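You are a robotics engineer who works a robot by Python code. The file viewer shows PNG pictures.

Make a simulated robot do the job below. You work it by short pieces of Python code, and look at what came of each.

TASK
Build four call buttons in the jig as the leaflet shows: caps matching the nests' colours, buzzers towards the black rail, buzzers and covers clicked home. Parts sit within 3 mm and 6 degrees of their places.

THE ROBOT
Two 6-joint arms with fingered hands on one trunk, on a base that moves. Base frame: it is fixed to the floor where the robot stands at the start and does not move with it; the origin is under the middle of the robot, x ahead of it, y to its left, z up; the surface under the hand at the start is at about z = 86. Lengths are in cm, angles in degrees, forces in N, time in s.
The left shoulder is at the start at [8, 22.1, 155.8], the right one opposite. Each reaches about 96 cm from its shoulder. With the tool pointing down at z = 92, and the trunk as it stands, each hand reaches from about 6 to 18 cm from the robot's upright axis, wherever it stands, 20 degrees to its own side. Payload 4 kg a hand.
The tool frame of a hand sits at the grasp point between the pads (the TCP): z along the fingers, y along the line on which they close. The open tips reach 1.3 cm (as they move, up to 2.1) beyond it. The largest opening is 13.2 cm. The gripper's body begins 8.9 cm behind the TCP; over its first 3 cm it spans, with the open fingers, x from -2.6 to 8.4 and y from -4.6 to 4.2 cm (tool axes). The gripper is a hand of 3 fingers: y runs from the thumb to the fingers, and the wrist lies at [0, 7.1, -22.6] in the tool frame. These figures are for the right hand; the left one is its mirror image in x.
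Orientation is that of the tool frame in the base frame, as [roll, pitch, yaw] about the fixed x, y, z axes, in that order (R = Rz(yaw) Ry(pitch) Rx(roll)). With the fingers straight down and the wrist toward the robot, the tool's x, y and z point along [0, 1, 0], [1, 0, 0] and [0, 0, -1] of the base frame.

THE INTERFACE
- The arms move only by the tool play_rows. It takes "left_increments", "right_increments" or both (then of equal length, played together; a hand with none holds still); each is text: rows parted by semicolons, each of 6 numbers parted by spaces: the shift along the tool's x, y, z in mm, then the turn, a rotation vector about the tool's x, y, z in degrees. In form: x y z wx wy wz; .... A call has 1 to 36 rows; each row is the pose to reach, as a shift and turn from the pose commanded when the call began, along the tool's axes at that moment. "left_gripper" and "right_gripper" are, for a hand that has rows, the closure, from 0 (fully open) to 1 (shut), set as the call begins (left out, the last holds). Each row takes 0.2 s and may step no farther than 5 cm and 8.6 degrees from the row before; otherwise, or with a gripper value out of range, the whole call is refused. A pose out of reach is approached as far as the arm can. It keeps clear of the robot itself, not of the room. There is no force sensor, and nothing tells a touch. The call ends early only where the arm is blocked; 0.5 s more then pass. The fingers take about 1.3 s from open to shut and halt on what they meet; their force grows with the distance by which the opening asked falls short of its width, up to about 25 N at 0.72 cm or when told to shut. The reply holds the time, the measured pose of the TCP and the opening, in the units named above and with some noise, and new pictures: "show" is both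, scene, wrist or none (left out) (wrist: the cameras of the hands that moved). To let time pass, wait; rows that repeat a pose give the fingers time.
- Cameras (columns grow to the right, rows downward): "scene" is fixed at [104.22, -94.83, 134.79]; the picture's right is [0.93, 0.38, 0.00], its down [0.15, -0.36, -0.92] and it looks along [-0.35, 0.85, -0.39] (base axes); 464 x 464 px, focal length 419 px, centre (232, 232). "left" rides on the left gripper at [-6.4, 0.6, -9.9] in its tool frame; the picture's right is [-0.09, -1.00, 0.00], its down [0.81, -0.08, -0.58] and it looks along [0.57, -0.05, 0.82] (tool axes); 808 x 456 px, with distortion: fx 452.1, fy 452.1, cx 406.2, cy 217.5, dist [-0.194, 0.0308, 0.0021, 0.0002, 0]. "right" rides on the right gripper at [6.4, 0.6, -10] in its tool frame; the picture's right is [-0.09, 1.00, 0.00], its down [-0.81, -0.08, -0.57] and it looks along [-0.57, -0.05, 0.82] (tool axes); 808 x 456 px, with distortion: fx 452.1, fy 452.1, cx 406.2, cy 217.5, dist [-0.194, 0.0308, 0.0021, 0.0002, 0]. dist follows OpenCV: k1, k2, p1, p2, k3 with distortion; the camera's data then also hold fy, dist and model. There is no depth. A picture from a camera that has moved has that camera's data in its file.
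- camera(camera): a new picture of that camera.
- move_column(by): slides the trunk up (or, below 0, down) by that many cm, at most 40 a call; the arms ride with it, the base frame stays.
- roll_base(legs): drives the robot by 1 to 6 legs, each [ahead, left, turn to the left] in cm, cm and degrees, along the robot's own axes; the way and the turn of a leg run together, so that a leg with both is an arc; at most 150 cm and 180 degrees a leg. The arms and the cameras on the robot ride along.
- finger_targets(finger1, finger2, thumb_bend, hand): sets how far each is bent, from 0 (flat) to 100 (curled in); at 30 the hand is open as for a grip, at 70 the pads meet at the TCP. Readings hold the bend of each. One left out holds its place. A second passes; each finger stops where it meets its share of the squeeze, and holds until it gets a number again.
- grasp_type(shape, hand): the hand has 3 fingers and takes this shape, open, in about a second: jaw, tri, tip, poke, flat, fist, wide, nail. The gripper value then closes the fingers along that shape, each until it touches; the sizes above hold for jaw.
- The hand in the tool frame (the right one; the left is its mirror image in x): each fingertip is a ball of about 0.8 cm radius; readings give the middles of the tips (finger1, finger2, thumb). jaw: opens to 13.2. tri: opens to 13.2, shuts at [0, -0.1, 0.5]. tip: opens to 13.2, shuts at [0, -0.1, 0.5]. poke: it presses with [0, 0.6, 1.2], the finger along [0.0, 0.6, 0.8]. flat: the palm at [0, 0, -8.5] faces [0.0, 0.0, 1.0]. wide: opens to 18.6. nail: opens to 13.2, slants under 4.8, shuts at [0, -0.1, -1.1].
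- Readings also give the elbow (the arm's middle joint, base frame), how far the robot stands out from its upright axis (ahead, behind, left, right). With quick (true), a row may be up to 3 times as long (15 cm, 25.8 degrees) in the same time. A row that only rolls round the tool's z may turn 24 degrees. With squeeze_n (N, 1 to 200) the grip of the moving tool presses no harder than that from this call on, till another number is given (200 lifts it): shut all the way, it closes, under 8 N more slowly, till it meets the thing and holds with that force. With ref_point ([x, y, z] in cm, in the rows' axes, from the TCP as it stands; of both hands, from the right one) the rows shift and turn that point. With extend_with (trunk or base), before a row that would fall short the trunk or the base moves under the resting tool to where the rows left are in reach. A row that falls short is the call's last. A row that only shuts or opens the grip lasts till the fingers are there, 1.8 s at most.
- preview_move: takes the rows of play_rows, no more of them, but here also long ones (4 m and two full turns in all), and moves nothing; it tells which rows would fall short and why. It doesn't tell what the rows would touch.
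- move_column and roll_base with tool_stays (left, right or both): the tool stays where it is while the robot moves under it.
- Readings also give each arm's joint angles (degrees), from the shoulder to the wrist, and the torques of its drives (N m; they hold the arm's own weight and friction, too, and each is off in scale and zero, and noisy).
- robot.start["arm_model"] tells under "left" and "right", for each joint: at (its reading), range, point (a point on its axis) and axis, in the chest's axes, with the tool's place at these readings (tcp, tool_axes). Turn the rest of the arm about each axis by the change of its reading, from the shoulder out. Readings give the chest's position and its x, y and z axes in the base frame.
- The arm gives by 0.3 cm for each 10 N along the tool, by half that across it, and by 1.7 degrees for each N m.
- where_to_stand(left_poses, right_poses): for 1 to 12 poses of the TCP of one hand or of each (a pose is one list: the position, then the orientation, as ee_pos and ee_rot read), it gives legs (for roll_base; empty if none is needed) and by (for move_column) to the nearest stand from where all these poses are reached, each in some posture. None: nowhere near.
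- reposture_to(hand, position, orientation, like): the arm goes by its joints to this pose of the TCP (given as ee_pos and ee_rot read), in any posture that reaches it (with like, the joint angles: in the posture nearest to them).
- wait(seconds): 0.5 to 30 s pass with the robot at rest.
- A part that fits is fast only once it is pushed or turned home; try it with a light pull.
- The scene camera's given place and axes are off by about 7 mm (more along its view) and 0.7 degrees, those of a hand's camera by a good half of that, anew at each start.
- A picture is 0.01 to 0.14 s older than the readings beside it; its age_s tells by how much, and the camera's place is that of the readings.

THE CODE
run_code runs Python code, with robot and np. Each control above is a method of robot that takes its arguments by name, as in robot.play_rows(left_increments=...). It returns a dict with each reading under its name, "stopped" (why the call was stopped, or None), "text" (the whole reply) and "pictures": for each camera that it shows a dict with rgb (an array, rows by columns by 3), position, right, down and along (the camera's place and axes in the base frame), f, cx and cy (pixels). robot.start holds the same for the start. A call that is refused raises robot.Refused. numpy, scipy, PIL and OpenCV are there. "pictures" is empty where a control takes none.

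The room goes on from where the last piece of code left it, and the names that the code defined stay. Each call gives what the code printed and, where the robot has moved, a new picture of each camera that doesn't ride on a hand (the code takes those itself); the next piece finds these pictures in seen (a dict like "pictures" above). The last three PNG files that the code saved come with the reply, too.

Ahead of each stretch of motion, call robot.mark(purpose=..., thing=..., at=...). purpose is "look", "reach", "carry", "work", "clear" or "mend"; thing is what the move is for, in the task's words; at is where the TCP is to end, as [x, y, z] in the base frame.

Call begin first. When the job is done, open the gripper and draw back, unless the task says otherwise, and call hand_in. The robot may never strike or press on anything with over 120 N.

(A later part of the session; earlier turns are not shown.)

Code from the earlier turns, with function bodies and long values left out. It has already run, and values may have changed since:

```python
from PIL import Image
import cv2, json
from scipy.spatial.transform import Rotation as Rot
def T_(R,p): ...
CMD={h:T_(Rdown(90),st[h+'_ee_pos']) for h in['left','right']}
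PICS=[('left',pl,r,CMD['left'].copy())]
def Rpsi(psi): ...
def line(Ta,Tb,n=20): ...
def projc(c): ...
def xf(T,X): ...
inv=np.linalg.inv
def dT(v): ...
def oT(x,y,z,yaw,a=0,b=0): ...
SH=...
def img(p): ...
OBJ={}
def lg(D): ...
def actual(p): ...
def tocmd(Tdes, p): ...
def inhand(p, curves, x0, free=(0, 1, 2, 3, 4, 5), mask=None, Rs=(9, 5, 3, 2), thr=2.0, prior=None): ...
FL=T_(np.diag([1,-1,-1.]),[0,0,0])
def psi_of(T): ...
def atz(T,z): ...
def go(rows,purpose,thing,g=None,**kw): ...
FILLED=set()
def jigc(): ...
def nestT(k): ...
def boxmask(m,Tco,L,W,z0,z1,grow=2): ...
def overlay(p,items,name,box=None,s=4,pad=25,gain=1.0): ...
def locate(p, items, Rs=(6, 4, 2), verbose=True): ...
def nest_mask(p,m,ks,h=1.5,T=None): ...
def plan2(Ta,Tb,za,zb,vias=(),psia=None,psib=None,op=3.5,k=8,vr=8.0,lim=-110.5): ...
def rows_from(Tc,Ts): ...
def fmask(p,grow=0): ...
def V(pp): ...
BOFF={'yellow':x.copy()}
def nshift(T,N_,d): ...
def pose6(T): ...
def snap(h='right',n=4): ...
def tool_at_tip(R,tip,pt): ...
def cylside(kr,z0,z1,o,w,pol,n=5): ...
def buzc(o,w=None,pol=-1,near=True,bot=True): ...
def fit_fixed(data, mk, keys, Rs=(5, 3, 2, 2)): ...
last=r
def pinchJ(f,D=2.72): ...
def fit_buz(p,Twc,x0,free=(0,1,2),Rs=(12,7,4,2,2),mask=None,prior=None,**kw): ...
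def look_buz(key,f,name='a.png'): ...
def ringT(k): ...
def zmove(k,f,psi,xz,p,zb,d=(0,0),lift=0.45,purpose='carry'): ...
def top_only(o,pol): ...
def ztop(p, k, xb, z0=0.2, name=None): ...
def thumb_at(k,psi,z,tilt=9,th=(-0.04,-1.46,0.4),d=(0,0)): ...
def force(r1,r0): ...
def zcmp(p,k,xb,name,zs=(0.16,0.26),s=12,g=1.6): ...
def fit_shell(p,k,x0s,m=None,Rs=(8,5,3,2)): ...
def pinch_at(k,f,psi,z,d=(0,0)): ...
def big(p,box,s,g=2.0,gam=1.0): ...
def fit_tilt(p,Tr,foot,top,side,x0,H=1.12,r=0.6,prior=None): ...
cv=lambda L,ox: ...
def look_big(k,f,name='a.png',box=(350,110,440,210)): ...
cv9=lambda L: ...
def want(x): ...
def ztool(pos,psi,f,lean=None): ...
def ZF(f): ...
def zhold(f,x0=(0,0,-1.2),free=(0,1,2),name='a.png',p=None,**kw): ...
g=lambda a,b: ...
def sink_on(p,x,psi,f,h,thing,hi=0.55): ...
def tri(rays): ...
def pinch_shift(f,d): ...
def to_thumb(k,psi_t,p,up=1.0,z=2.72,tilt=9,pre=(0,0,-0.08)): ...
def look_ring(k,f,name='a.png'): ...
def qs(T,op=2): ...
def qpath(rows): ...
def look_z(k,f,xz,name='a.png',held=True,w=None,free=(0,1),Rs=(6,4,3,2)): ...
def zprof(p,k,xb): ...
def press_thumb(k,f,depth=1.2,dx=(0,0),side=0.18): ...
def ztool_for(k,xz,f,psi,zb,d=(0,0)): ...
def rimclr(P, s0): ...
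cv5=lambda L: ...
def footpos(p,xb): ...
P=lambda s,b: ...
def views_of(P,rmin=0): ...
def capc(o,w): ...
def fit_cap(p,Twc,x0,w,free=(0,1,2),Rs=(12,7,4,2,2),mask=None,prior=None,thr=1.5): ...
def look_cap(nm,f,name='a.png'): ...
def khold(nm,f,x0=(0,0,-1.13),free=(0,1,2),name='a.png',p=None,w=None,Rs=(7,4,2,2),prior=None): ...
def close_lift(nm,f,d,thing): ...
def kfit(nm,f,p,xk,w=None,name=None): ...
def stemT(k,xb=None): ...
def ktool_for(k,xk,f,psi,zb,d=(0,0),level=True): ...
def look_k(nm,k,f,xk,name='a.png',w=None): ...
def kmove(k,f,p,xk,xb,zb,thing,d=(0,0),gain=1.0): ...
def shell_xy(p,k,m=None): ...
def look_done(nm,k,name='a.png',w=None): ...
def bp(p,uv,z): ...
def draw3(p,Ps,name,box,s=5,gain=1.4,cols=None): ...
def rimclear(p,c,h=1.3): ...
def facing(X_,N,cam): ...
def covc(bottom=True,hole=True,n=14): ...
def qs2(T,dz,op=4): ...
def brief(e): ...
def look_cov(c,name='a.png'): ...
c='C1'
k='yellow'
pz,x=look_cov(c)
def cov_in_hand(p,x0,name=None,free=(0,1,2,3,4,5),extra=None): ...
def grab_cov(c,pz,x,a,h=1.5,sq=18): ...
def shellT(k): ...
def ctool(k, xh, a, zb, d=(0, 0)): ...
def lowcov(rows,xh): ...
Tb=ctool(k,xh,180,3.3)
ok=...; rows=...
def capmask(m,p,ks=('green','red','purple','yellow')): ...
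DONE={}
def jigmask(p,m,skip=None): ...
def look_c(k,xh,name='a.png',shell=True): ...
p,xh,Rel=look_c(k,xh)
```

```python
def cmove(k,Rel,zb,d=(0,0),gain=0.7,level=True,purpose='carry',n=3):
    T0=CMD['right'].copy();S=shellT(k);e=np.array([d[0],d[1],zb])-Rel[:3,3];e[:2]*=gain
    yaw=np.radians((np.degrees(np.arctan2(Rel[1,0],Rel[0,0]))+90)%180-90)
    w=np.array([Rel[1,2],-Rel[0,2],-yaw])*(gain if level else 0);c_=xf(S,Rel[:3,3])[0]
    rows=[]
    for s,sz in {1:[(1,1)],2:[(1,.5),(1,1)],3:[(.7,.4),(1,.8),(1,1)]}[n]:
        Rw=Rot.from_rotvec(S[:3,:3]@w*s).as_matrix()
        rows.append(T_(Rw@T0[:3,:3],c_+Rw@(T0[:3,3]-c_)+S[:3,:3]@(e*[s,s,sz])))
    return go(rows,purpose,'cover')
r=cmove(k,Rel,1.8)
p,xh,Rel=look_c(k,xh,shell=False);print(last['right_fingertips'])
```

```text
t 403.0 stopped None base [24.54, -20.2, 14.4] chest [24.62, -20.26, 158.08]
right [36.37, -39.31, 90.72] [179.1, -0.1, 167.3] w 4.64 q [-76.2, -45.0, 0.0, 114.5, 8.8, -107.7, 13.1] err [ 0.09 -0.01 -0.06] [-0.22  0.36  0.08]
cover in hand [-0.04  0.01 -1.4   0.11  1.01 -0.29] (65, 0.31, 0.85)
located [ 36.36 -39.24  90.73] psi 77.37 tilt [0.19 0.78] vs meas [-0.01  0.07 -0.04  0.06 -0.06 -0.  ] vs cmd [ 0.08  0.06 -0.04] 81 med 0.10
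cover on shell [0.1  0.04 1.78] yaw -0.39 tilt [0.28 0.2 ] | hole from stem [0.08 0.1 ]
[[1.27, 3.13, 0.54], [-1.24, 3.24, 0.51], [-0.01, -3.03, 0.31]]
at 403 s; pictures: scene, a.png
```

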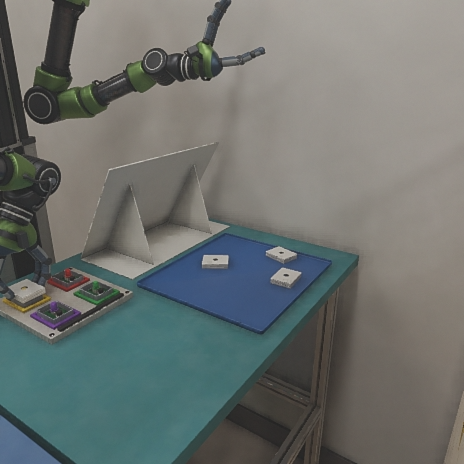

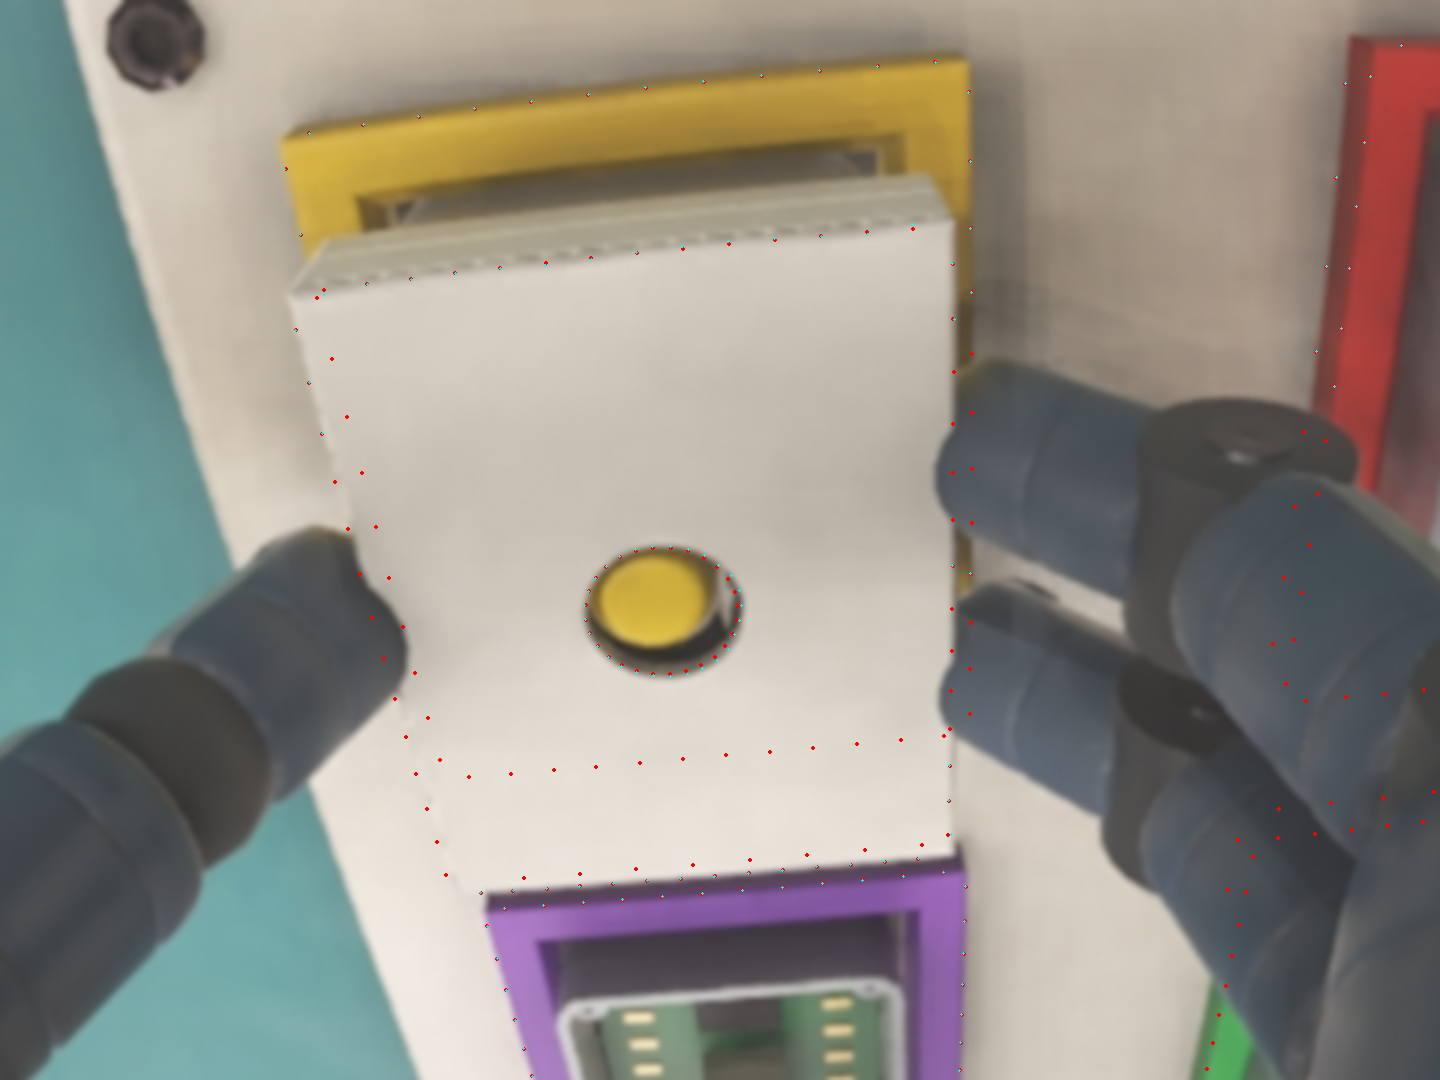

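```python
def cov_in_hand(p,x0,name=None,free=(0,1,2,3,4,5),extra=None,thr=7,prior=None):
    m=fmask(p,2)
    if extra is not None:m|=extra
    xh,item,q_=inhand(p,covc(False,n=20),list(x0),free=free,mask=m,Rs=(6,3,2,2),thr=thr,prior=prior);print('cover in hand',xh,q_)
    if name:overlay(p,[(item[0],covc(),item[2])],name,box=(200,20,620,340),s=3,gain=1.1)
    return xh,item
xh0=np.array([-0.03,-0.03,-1.37,0.54,0.49,0.08])
for i in(-3,-2,-1):cov_in_hand(PICS[i][1],xh0)
xh,_=cov_in_hand(p,xh0,prior=[.1,.1,.1,3,3,3])
Rel=inv(shellT(k))@actual(p)@FL@oT(*xh);print(Rel[:3,3])
rprev=last
r=cmove(k,Rel,1.22,gain=0.6)
p,xh,Rel=look_c(k,xh,shell=False);print(last['right_fingertips']);force(last,rprev)
```

```text
cover in hand [-0.03 -0.03 -1.35  0.51  0.52  0.08] (83, 0.1, 0.96)
cover in hand [-0.03 -0.01 -1.39  0.52  0.79 -0.29] (73, 0.24, 0.88)
cover in hand [-0.03 -0.01 -1.4   0.46  0.73 -0.22] (80, 0.32, 0.84)
cover in hand [-0.04 -0.01 -1.4   0.54  0.56 -0.16] (80, 0.31, 0.84)
[0.1  0.06 1.78]
t 404.0 stopped None base [24.54, -20.2, 14.4] chest [24.6, -20.26, 158.08]
right [36.27, -39.4, 90.33] [179.5, 0.2, 167.3] w 4.64 q [-77.2, -44.5, 0.0, 113.5, 9.3, -107.5, 14.1] err [ 0.06 -0.09  0.11] [0.03 0.14 0.05]
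cover in hand [-0.04  0.   -1.41  0.18  1.02 -0.26] (80, 0.25, 0.8)
located [ 36.29 -39.31  90.3 ] psi 77.35 tilt [0.38 0.34] vs meas [-0.07  0.08  0.    0.02 -0.04 -0.01] vs cmd [0.08 0.   0.08] 79 med 0.08
cover on shell [ 0.06 -0.05  1.34] yaw -0.34 tilt [-0.03  0.6 ] | hole from stem [0.03 0.02]
[[1.27, 3.13, 0.54], [-1.24, 3.24, 0.51], [-0.01, -3.03, 0.31]]
dtau [ 0.38 -0.21 -0.46  1.06 -0.11  0.08  0.04] F [-0.7  0.  -4.1] Jz [ 0.    0.    0.24  0.01 -0.07  0.  ]
at 404 s; pictures: scene, a.png
```

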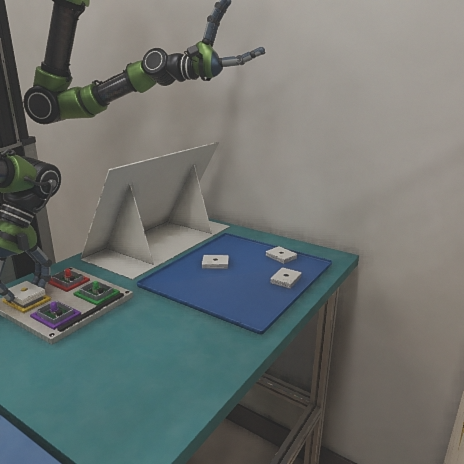

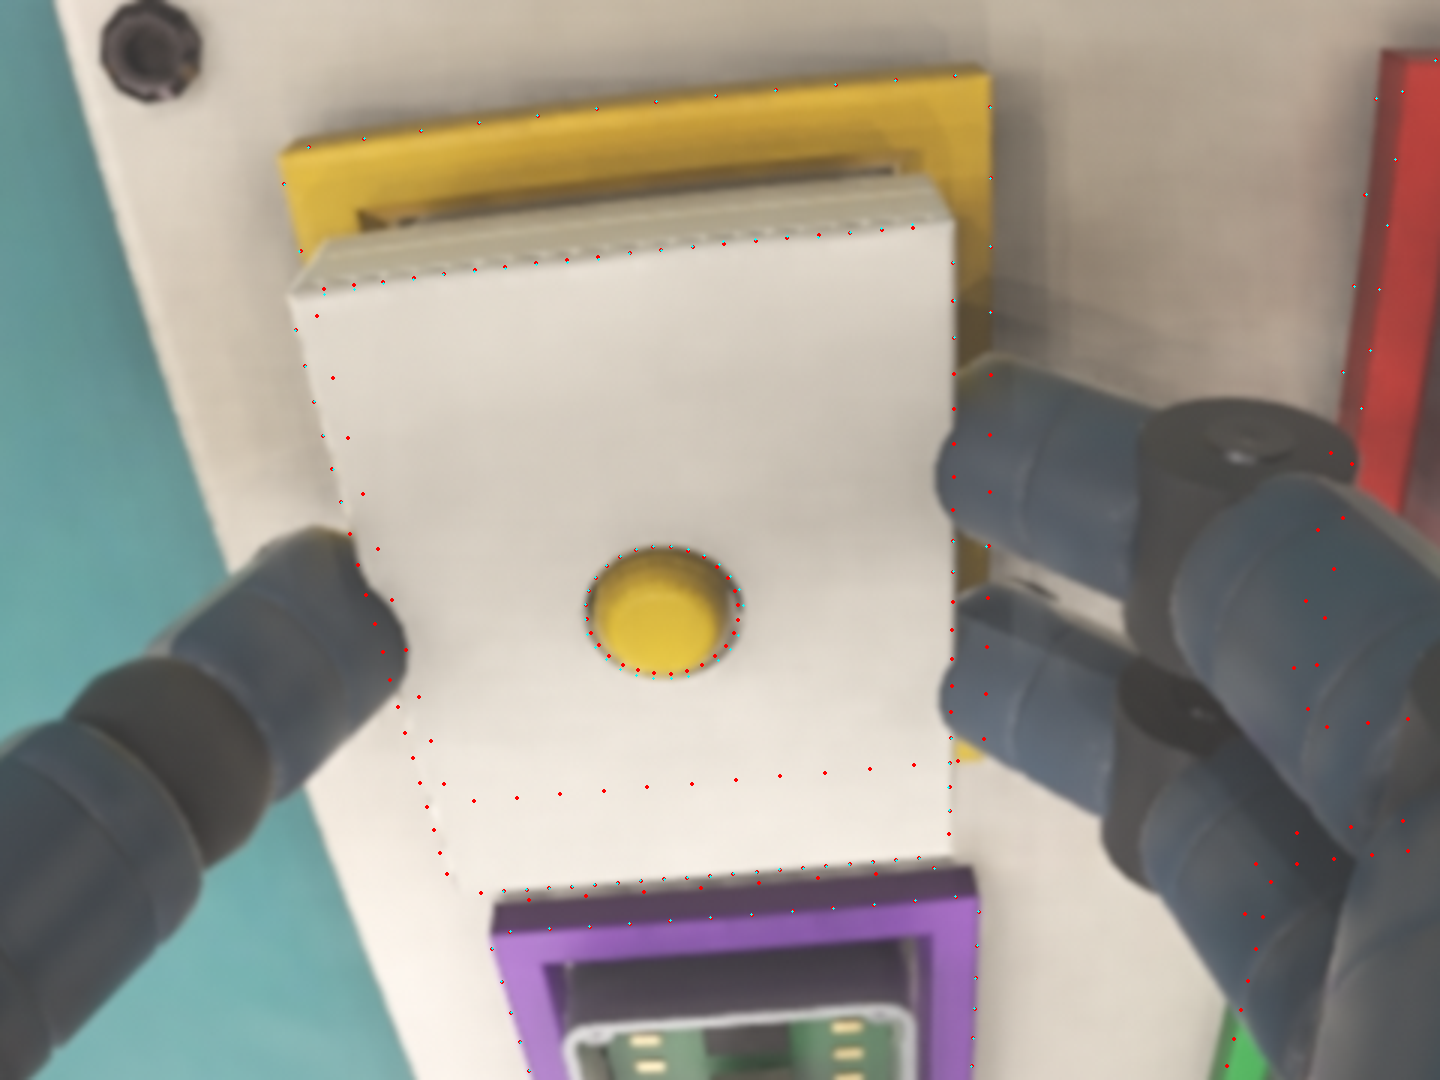

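```python
rfree=rprev
T0=CMD['right'].copy();S=shellT(k)
r=go([nshift(T0,S,[-0.06,0.04,0.02]),nshift(T0,S,[-0.06,0.04,-0.05])],'carry','cover')
p,xh,Rel=look_c(k,xh,shell=False);print(last['right_fingertips']);force(last,rfree)
```

```text
t 404.8 stopped None base [24.54, -20.2, 14.4] chest [24.6, -20.26, 158.08]
right [36.15, -39.37, 90.26] [179.5, 0.2, 167.3] w 4.64 q [-77.9, -44.4, 0.0, 113.3, 9.8, -107.3, 14.9] err [-0.01 -0.11  0.09] [0.03 0.14 0.05]
cover in hand [-0.03 -0.   -1.41  0.27  0.93 -0.29] (74, 0.21, 0.88)
located [ 36.2  -39.26  90.22] psi 77.35 tilt [0.37 0.37] vs meas [-0.03  0.12  0.08  0.04 -0.03 -0.07] vs cmd [0.04 0.   0.05] 85 med 0.08
cover on shell [-0.04 -0.02  1.27] yaw -0.25 tilt [0.01 0.49] | hole from stem [-0.07  0.05]
[[1.27, 3.13, 0.54], [-1.24, 3.24, 0.51], [-0.01, -3.03, 0.31]]
dtau [-0.16  1.24  0.05  1.07 -0.06  0.08  0.06] F [-0.4 -1.7 -2. ] Jz [ 0.    0.    0.24  0.01 -0.07  0.  ]
at 405 s; pictures: scene, a.png
```

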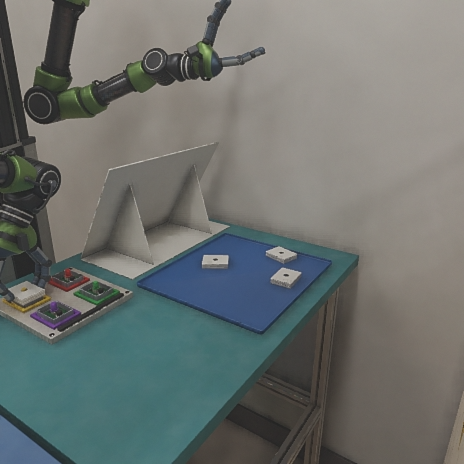

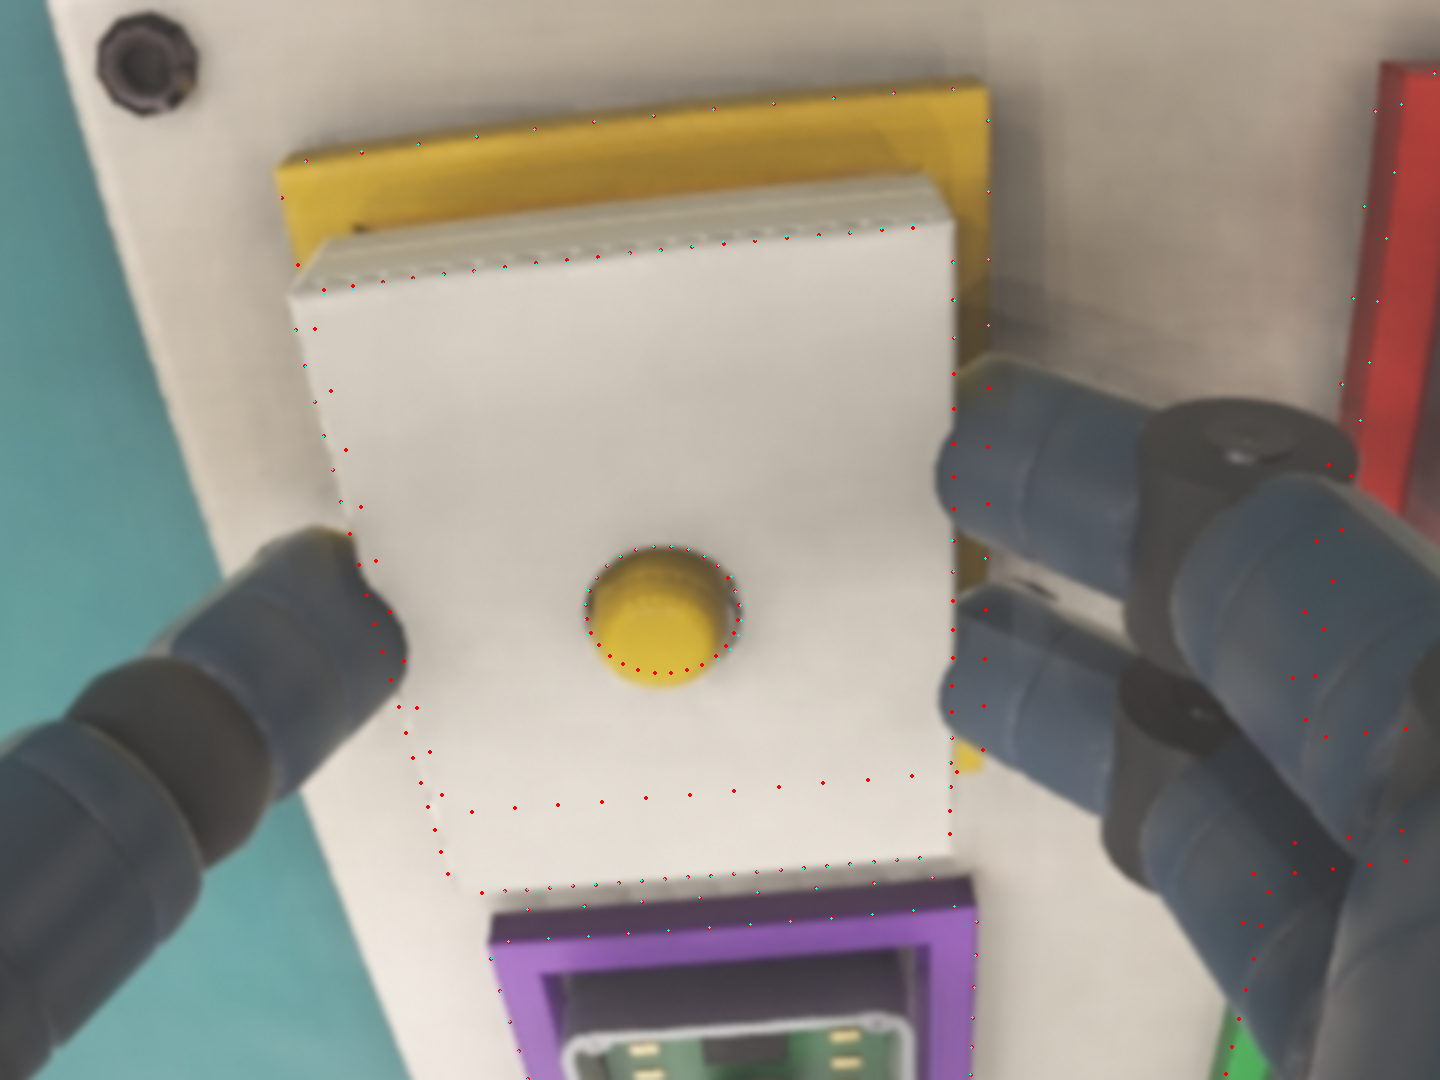

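```python
rfree=last;CLOG=[]
def cstep(k,dz,d=(0,0),purpose='work',n=2,name='a.png'):
    global p,xh,Rel
    T0=CMD['right'].copy();S=shellT(k)
    go([nshift(T0,S,np.array([d[0],d[1],-dz])*(j+1)/n) for j in range(n)],purpose,'cover')
    p,xh,Rel=look_c(k,xh,shell=False,name=name);print(last['right_fingertips']);F=force(last,rfree)
    CLOG.append((k,CMD['right'][2,3],actual(p)[2,3],Rel[2,3],xh[2],F[2],p['id']));print('cmd z %.2f tool z %.2f cover z %.2f in hand %.2f Fz %.1f'%CLOG[-1][1:6])
cstep(k,0.3,(0.01,0),'carry')
```

```text
t 405.5 stopped None base [24.54, -20.2, 14.4] chest [24.64, -20.25, 158.08]
right [36.1, -39.27, 89.98] [179.5, 0.3, 167.3] w 4.64 q [-78.3, -44.2, 0.0, 112.8, 10.0, -107.0, 15.2] err [-0.07 -0.01  0.11] [0.03 0.04 0.05]
cover in hand [-0.05  0.   -1.4   0.23  1.07 -0.07] (72, 0.16, 0.92)
located [ 36.19 -39.27  89.98] psi 77.37 tilt [0.42 0.34] vs meas [-0.05  0.08 -0.02  0.03 -0.05 -0.04] vs cmd [ 0.02 -0.01  0.11] 85 med 0.09
cover on shell [-0.04 -0.03  1.03] yaw -0.28 tilt [-0.26  0.65] | hole from stem [-0.07  0.04]
[[1.27, 3.13, 0.54], [-1.24, 3.24, 0.51], [-0.01, -3.03, 0.31]]
dtau [-0.94 -0.18  0.13 -0.49  0.55  0.06 -0.08] F [2.3 0.4 1.6] Jz [ 0.    0.    0.24  0.01 -0.07  0.  ]
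cmd z 89.87 tool z 89.98 cover z 1.03 in hand -1.40 Fz 1.6
at 406 s; pictures: scene, a.png
```

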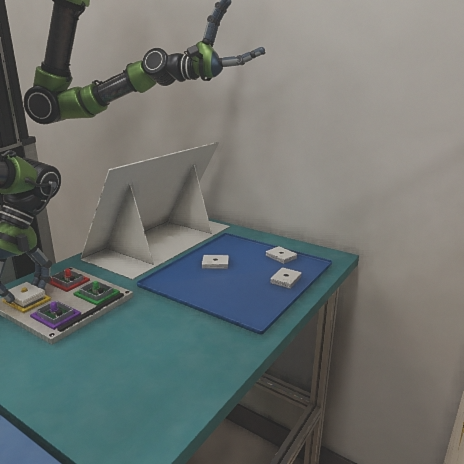

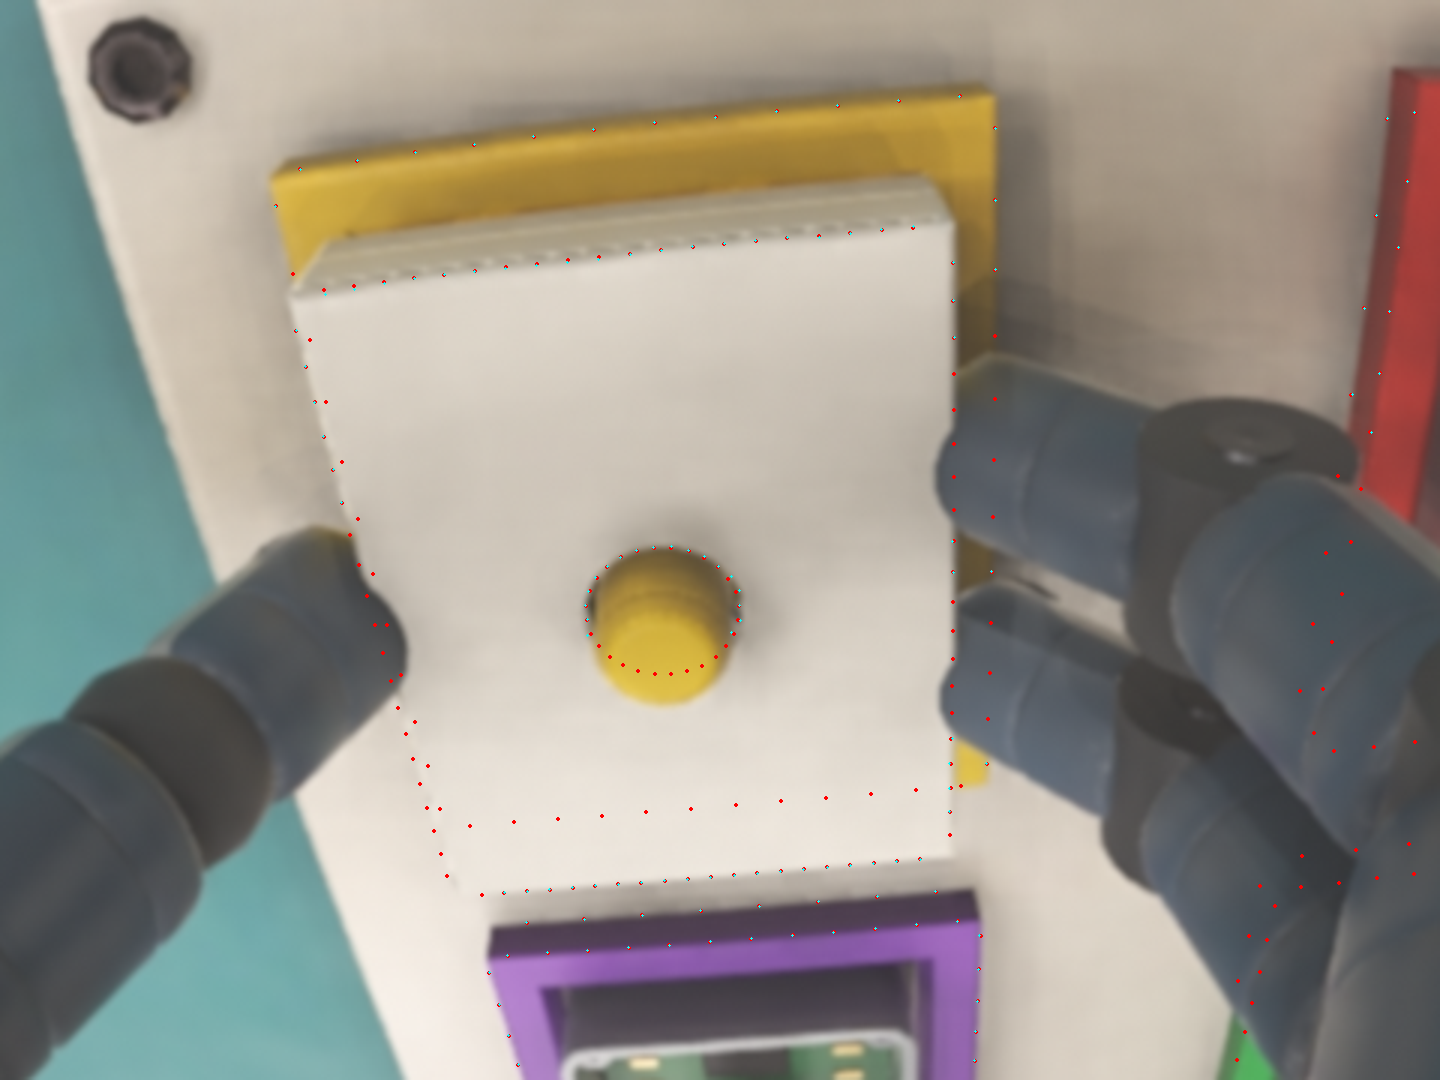

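```python
cstep(k,0.25)
```

```text
t 406.1 stopped None base [24.54, -20.2, 14.4] chest [24.58, -20.21, 158.09]
right [36.19, -39.3, 89.87] [179.4, 0.2, 167.3] w 4.64 q [-77.7, -44.2, 0.0, 112.6, 9.6, -106.8, 14.6] err [ 0.02 -0.04  0.25] [-0.07  0.14  0.05]
cover in hand [-0.05  0.03 -1.38  0.22  0.79 -0.24] (73, 0.19, 0.93)
located [ 36.22 -39.26  89.89] psi 77.36 tilt [0.37 0.41] vs meas [-0.03  0.08  0.07  0.05 -0.07 -0.07] vs cmd [0.05 0.01 0.27] 81 med 0.10
cover on shell [-0.01 -0.04  0.96] yaw -0.30 tilt [-0.03  0.32] | hole from stem [-0.04  0.02]
[[1.27, 3.13, 0.54], [-1.23, 3.14, 0.57], [-0.07, -3.1, 0.39]]
dtau [-0.16 -1.27  0.81 -1.83  0.24 -0.01 -0.14] F [1.4 1.8 4.9] Jz [ 0.    0.    0.24  0.01 -0.07  0.  ]
cmd z 89.62 tool z 89.89 cover z 0.96 in hand -1.38 Fz 4.9
at 406 s; pictures: scene, a.png
```

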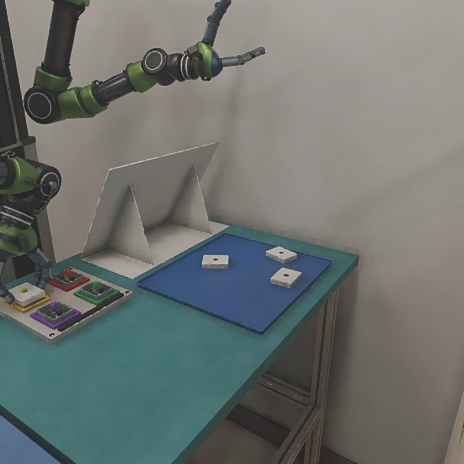

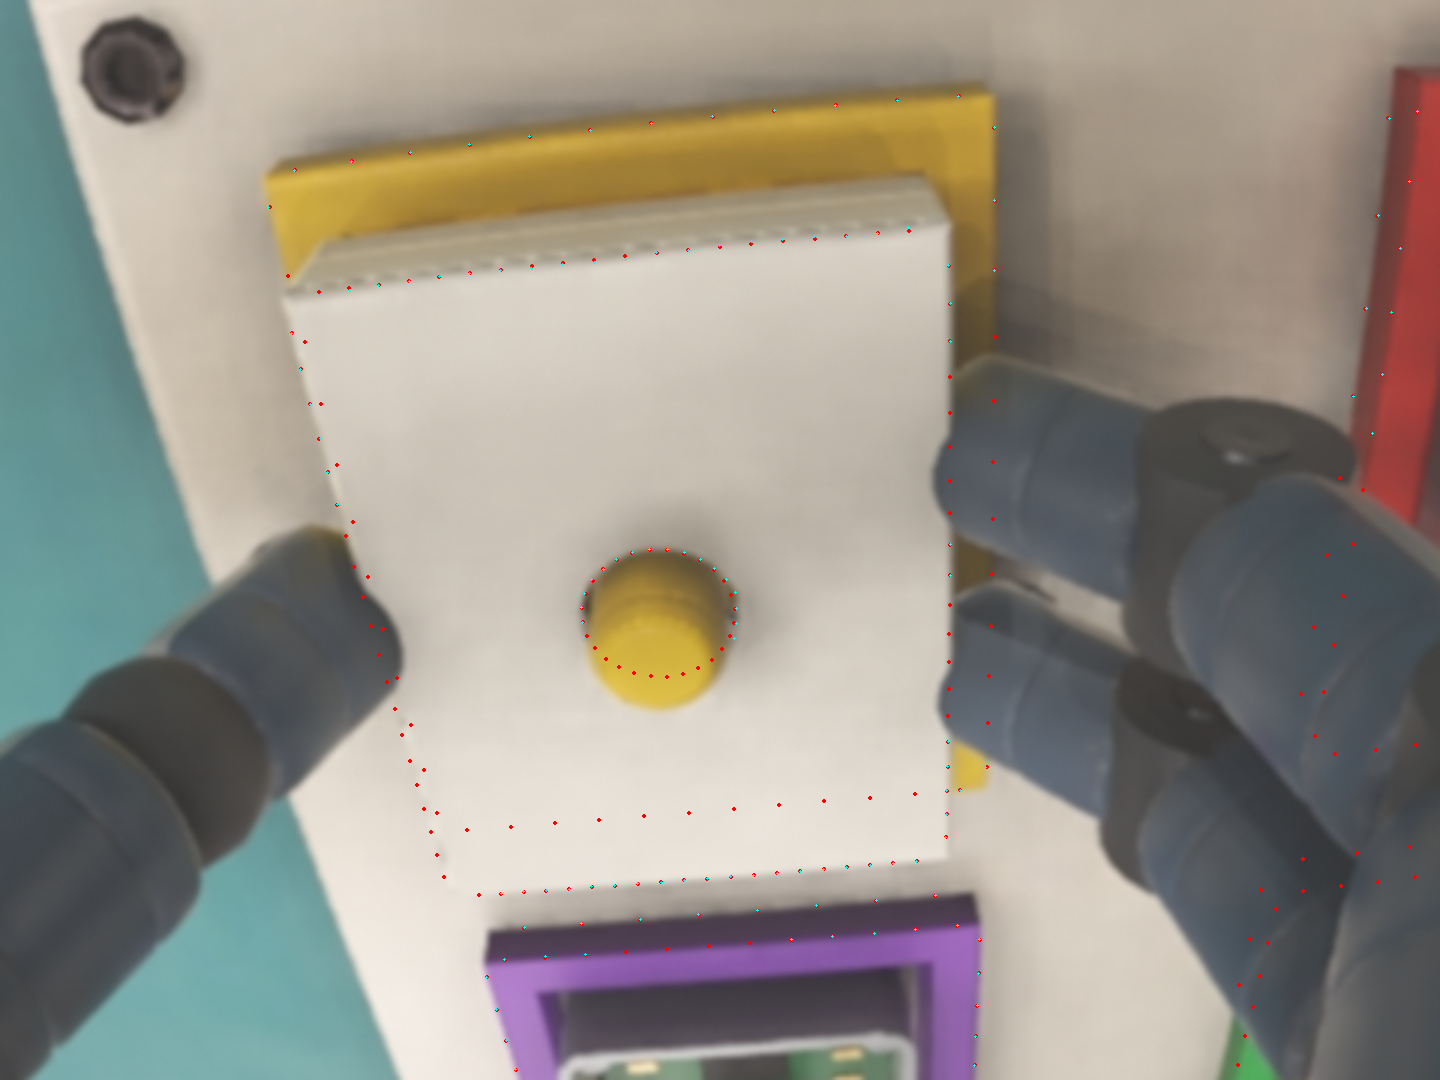

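```python
cstep(k,0.33)
```

```text
t 406.8 stopped None base [24.54, -20.2, 14.4] chest [24.73, -20.25, 158.19]
right [36.21, -39.28, 89.78] [179.5, 0.3, 167.3] w 4.65 q [-78.0, -44.0, 0.0, 112.3, 9.8, -106.6, 14.8] err [ 0.04 -0.02  0.49] [0.03 0.04 0.05]
cover in hand [-0.06  0.04 -1.31  0.25  0.66 -0.16] (72, 0.16, 0.94)
located [ 36.24 -39.24  89.74] psi 77.34 tilt [0.42 0.29] vs meas [-0.02  0.06  0.04  0.03 -0.05 -0.06] vs cmd [0.07 0.02 0.45] 76 med 0.07
cover on shell [ 0.02 -0.03  0.88] yaw -0.28 tilt [-0.19  0.29] | hole from stem [-0.01  0.03]
[[1.13, 3.13, 0.43], [-1.23, 3.14, 0.57], [-0.07, -3.1, 0.39]]
dtau [-1.78 -0.85 -0.62 -2.96  0.78  0.54 -0.27] F [ 4.   1.3 10.7] Jz [ 0.    0.    0.24  0.01 -0.07  0.  ]
cmd z 89.29 tool z 89.74 cover z 0.88 in hand -1.31 Fz 10.7
at 407 s; pictures: scene, a.png
```

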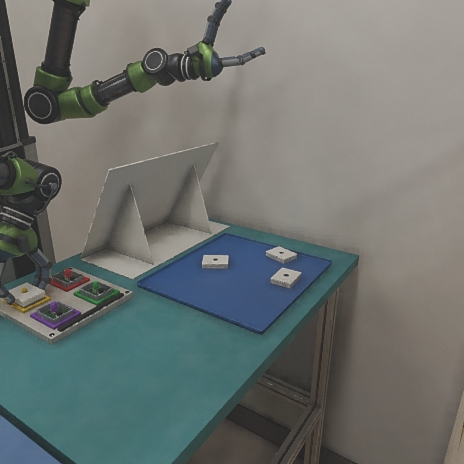

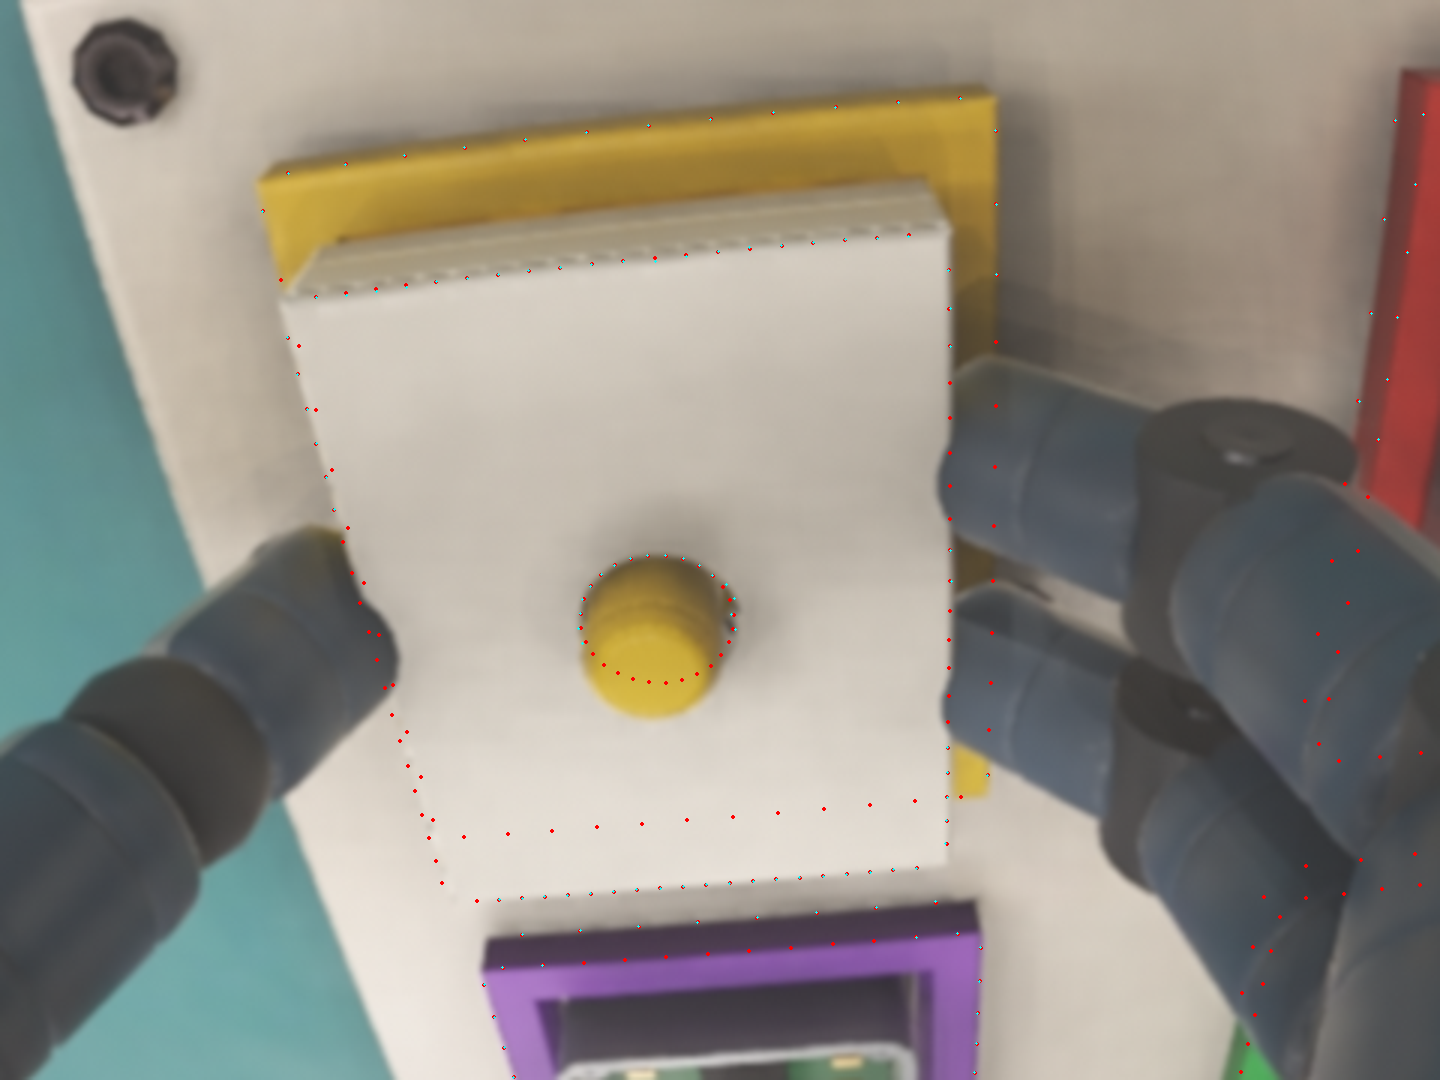

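```python
def cstep(k,dz,d=(0,0),purpose='work',n=2,name='a.png',**kw):
    global p,xh,Rel
    T0=CMD['right'].copy();S=shellT(k)
    go([nshift(T0,S,np.array([d[0],d[1],-dz])*(j+1)/n) for j in range(n)],purpose,'cover',**kw)
    p,xh,Rel=look_c(k,xh,shell=False,name=name);print(last['right_fingertips']);F=force(last,rfree)
    CLOG.append((k,CMD['right'][2,3],actual(p)[2,3],Rel[2,3],xh[2],F[2],p['id']));print('cmd z %.2f tool z %.2f cover z %.2f in hand %.2f Fz %.1f'%CLOG[-1][1:6])
cstep(k,0.35,squeeze_n=25)
```

```text
t 407.5 stopped None base [24.55, -20.2, 14.4] chest [24.59, -20.15, 158.01]
right [36.14, -39.38, 89.49] [179.5, 0.3, 167.3] w 4.68 q [-78.7, -44.0, 0.0, 112.0, 10.2, -106.2, 15.5] err [-0.03 -0.12  0.55] [0.03 0.04 0.05]
cover in hand [-0.09  0.04 -1.16  0.2   0.93 -0.22] (69, 0.13, 0.96)
located [ 36.21 -39.24  89.61] psi 77.35 tilt [0.42 0.3 ] vs meas [ 0.    0.19 -0.06  0.02 -0.09 -0.04] vs cmd [0.04 0.03 0.67] 83 med 0.09
cover on shell [ 0.02 -0.04  0.9 ] yaw -0.32 tilt [-0.12  0.54] | hole from stem [-0.01  0.03]
[[1.13, 3.13, 0.43], [-1.18, 3.09, 0.43], [-0.01, -2.95, 0.36]]
dtau [-0.89 -1.53  0.39 -4.39  1.3   1.25 -0.44] F [ 6.4  2.1 16.4] Jz [ 0.    0.    0.24  0.01 -0.07  0.  ]
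cmd z 88.94 tool z 89.61 cover z 0.90 in hand -1.16 Fz 16.4
at 408 s; pictures: scene, a.png
```

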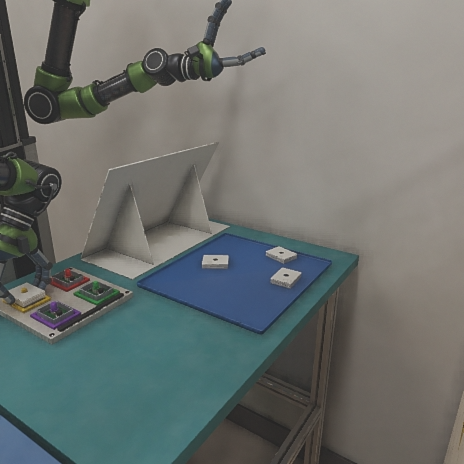

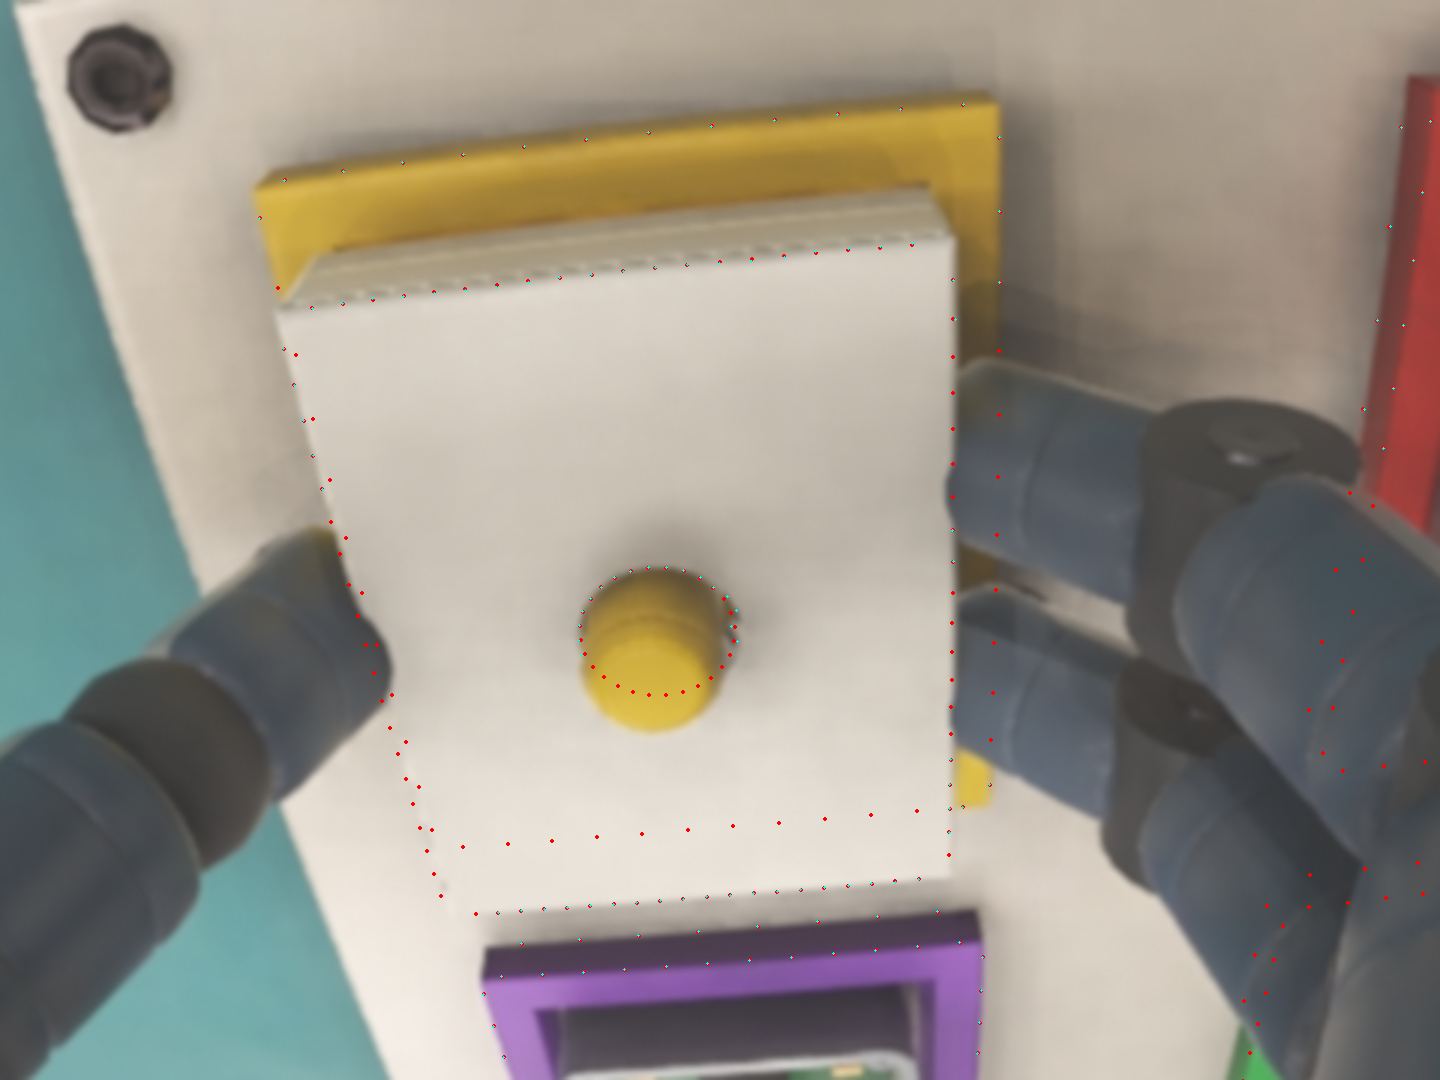

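```python
cstep(k,-1.08,n=3)
print([(round(a[3],2),a[6]) for a in CLOG])
ims=[Image.fromarray(np.clip(img(PICS[a[6]][1])*1.1,0,255).astype(np.uint8)).crop((350,165,430,260)).resize((400,475),Image.BICUBIC) for a in CLOG]
W=Image.new('RGB',(400*len(ims),475))
for j,im in enumerate(ims):W.paste(im,(400*j,0))
W.save('b.png')
```

```text
t 408.5 stopped None base [24.54, -20.2, 14.4] chest [24.5, -20.27, 158.0]
right [36.08, -39.29, 89.97] [179.4, 0.2, 167.3] w 4.62 q [-77.8, -44.3, 0.0, 112.9, 9.7, -107.0, 14.7] err [-0.09 -0.03 -0.05] [-0.07  0.14  0.05]
cover in hand [-0.19 -0.06 -1.26  1.24 -0.09  5.07] (60, 0.12, 0.93)
located [ 36.21 -39.24  89.99] psi 77.35 tilt [0.35 0.46] vs meas [-0.04  0.07  0.02  0.05 -0.07 -0.07] vs cmd [ 0.04  0.02 -0.03] 79 med 0.08
cover on shell [0.13 0.06 1.18] yaw 0.67 tilt [-5.31 -0.67] | hole from stem [-0.01  0.1 ]
[[1.23, 3.18, 0.55], [-1.2, 3.3, 0.55], [-0.01, -2.95, 0.36]]
dtau [-0.64 -0.73 -0.03  0.09  0.18 -0.1  -0.05] F [ 0.7  1.  -1.6] Jz [ 0.    0.    0.24  0.01 -0.07  0.  ]
cmd z 90.02 tool z 89.99 cover z 1.18 in hand -1.26 Fz -1.6
[(np.float64(1.03), 219), (np.float64(0.96), 220), (np.float64(0.88), 221), (np.float64(0.9), 222), (np.float64(1.18), 223)]
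at 408 s; pictures: scene, a.png, b.png
```

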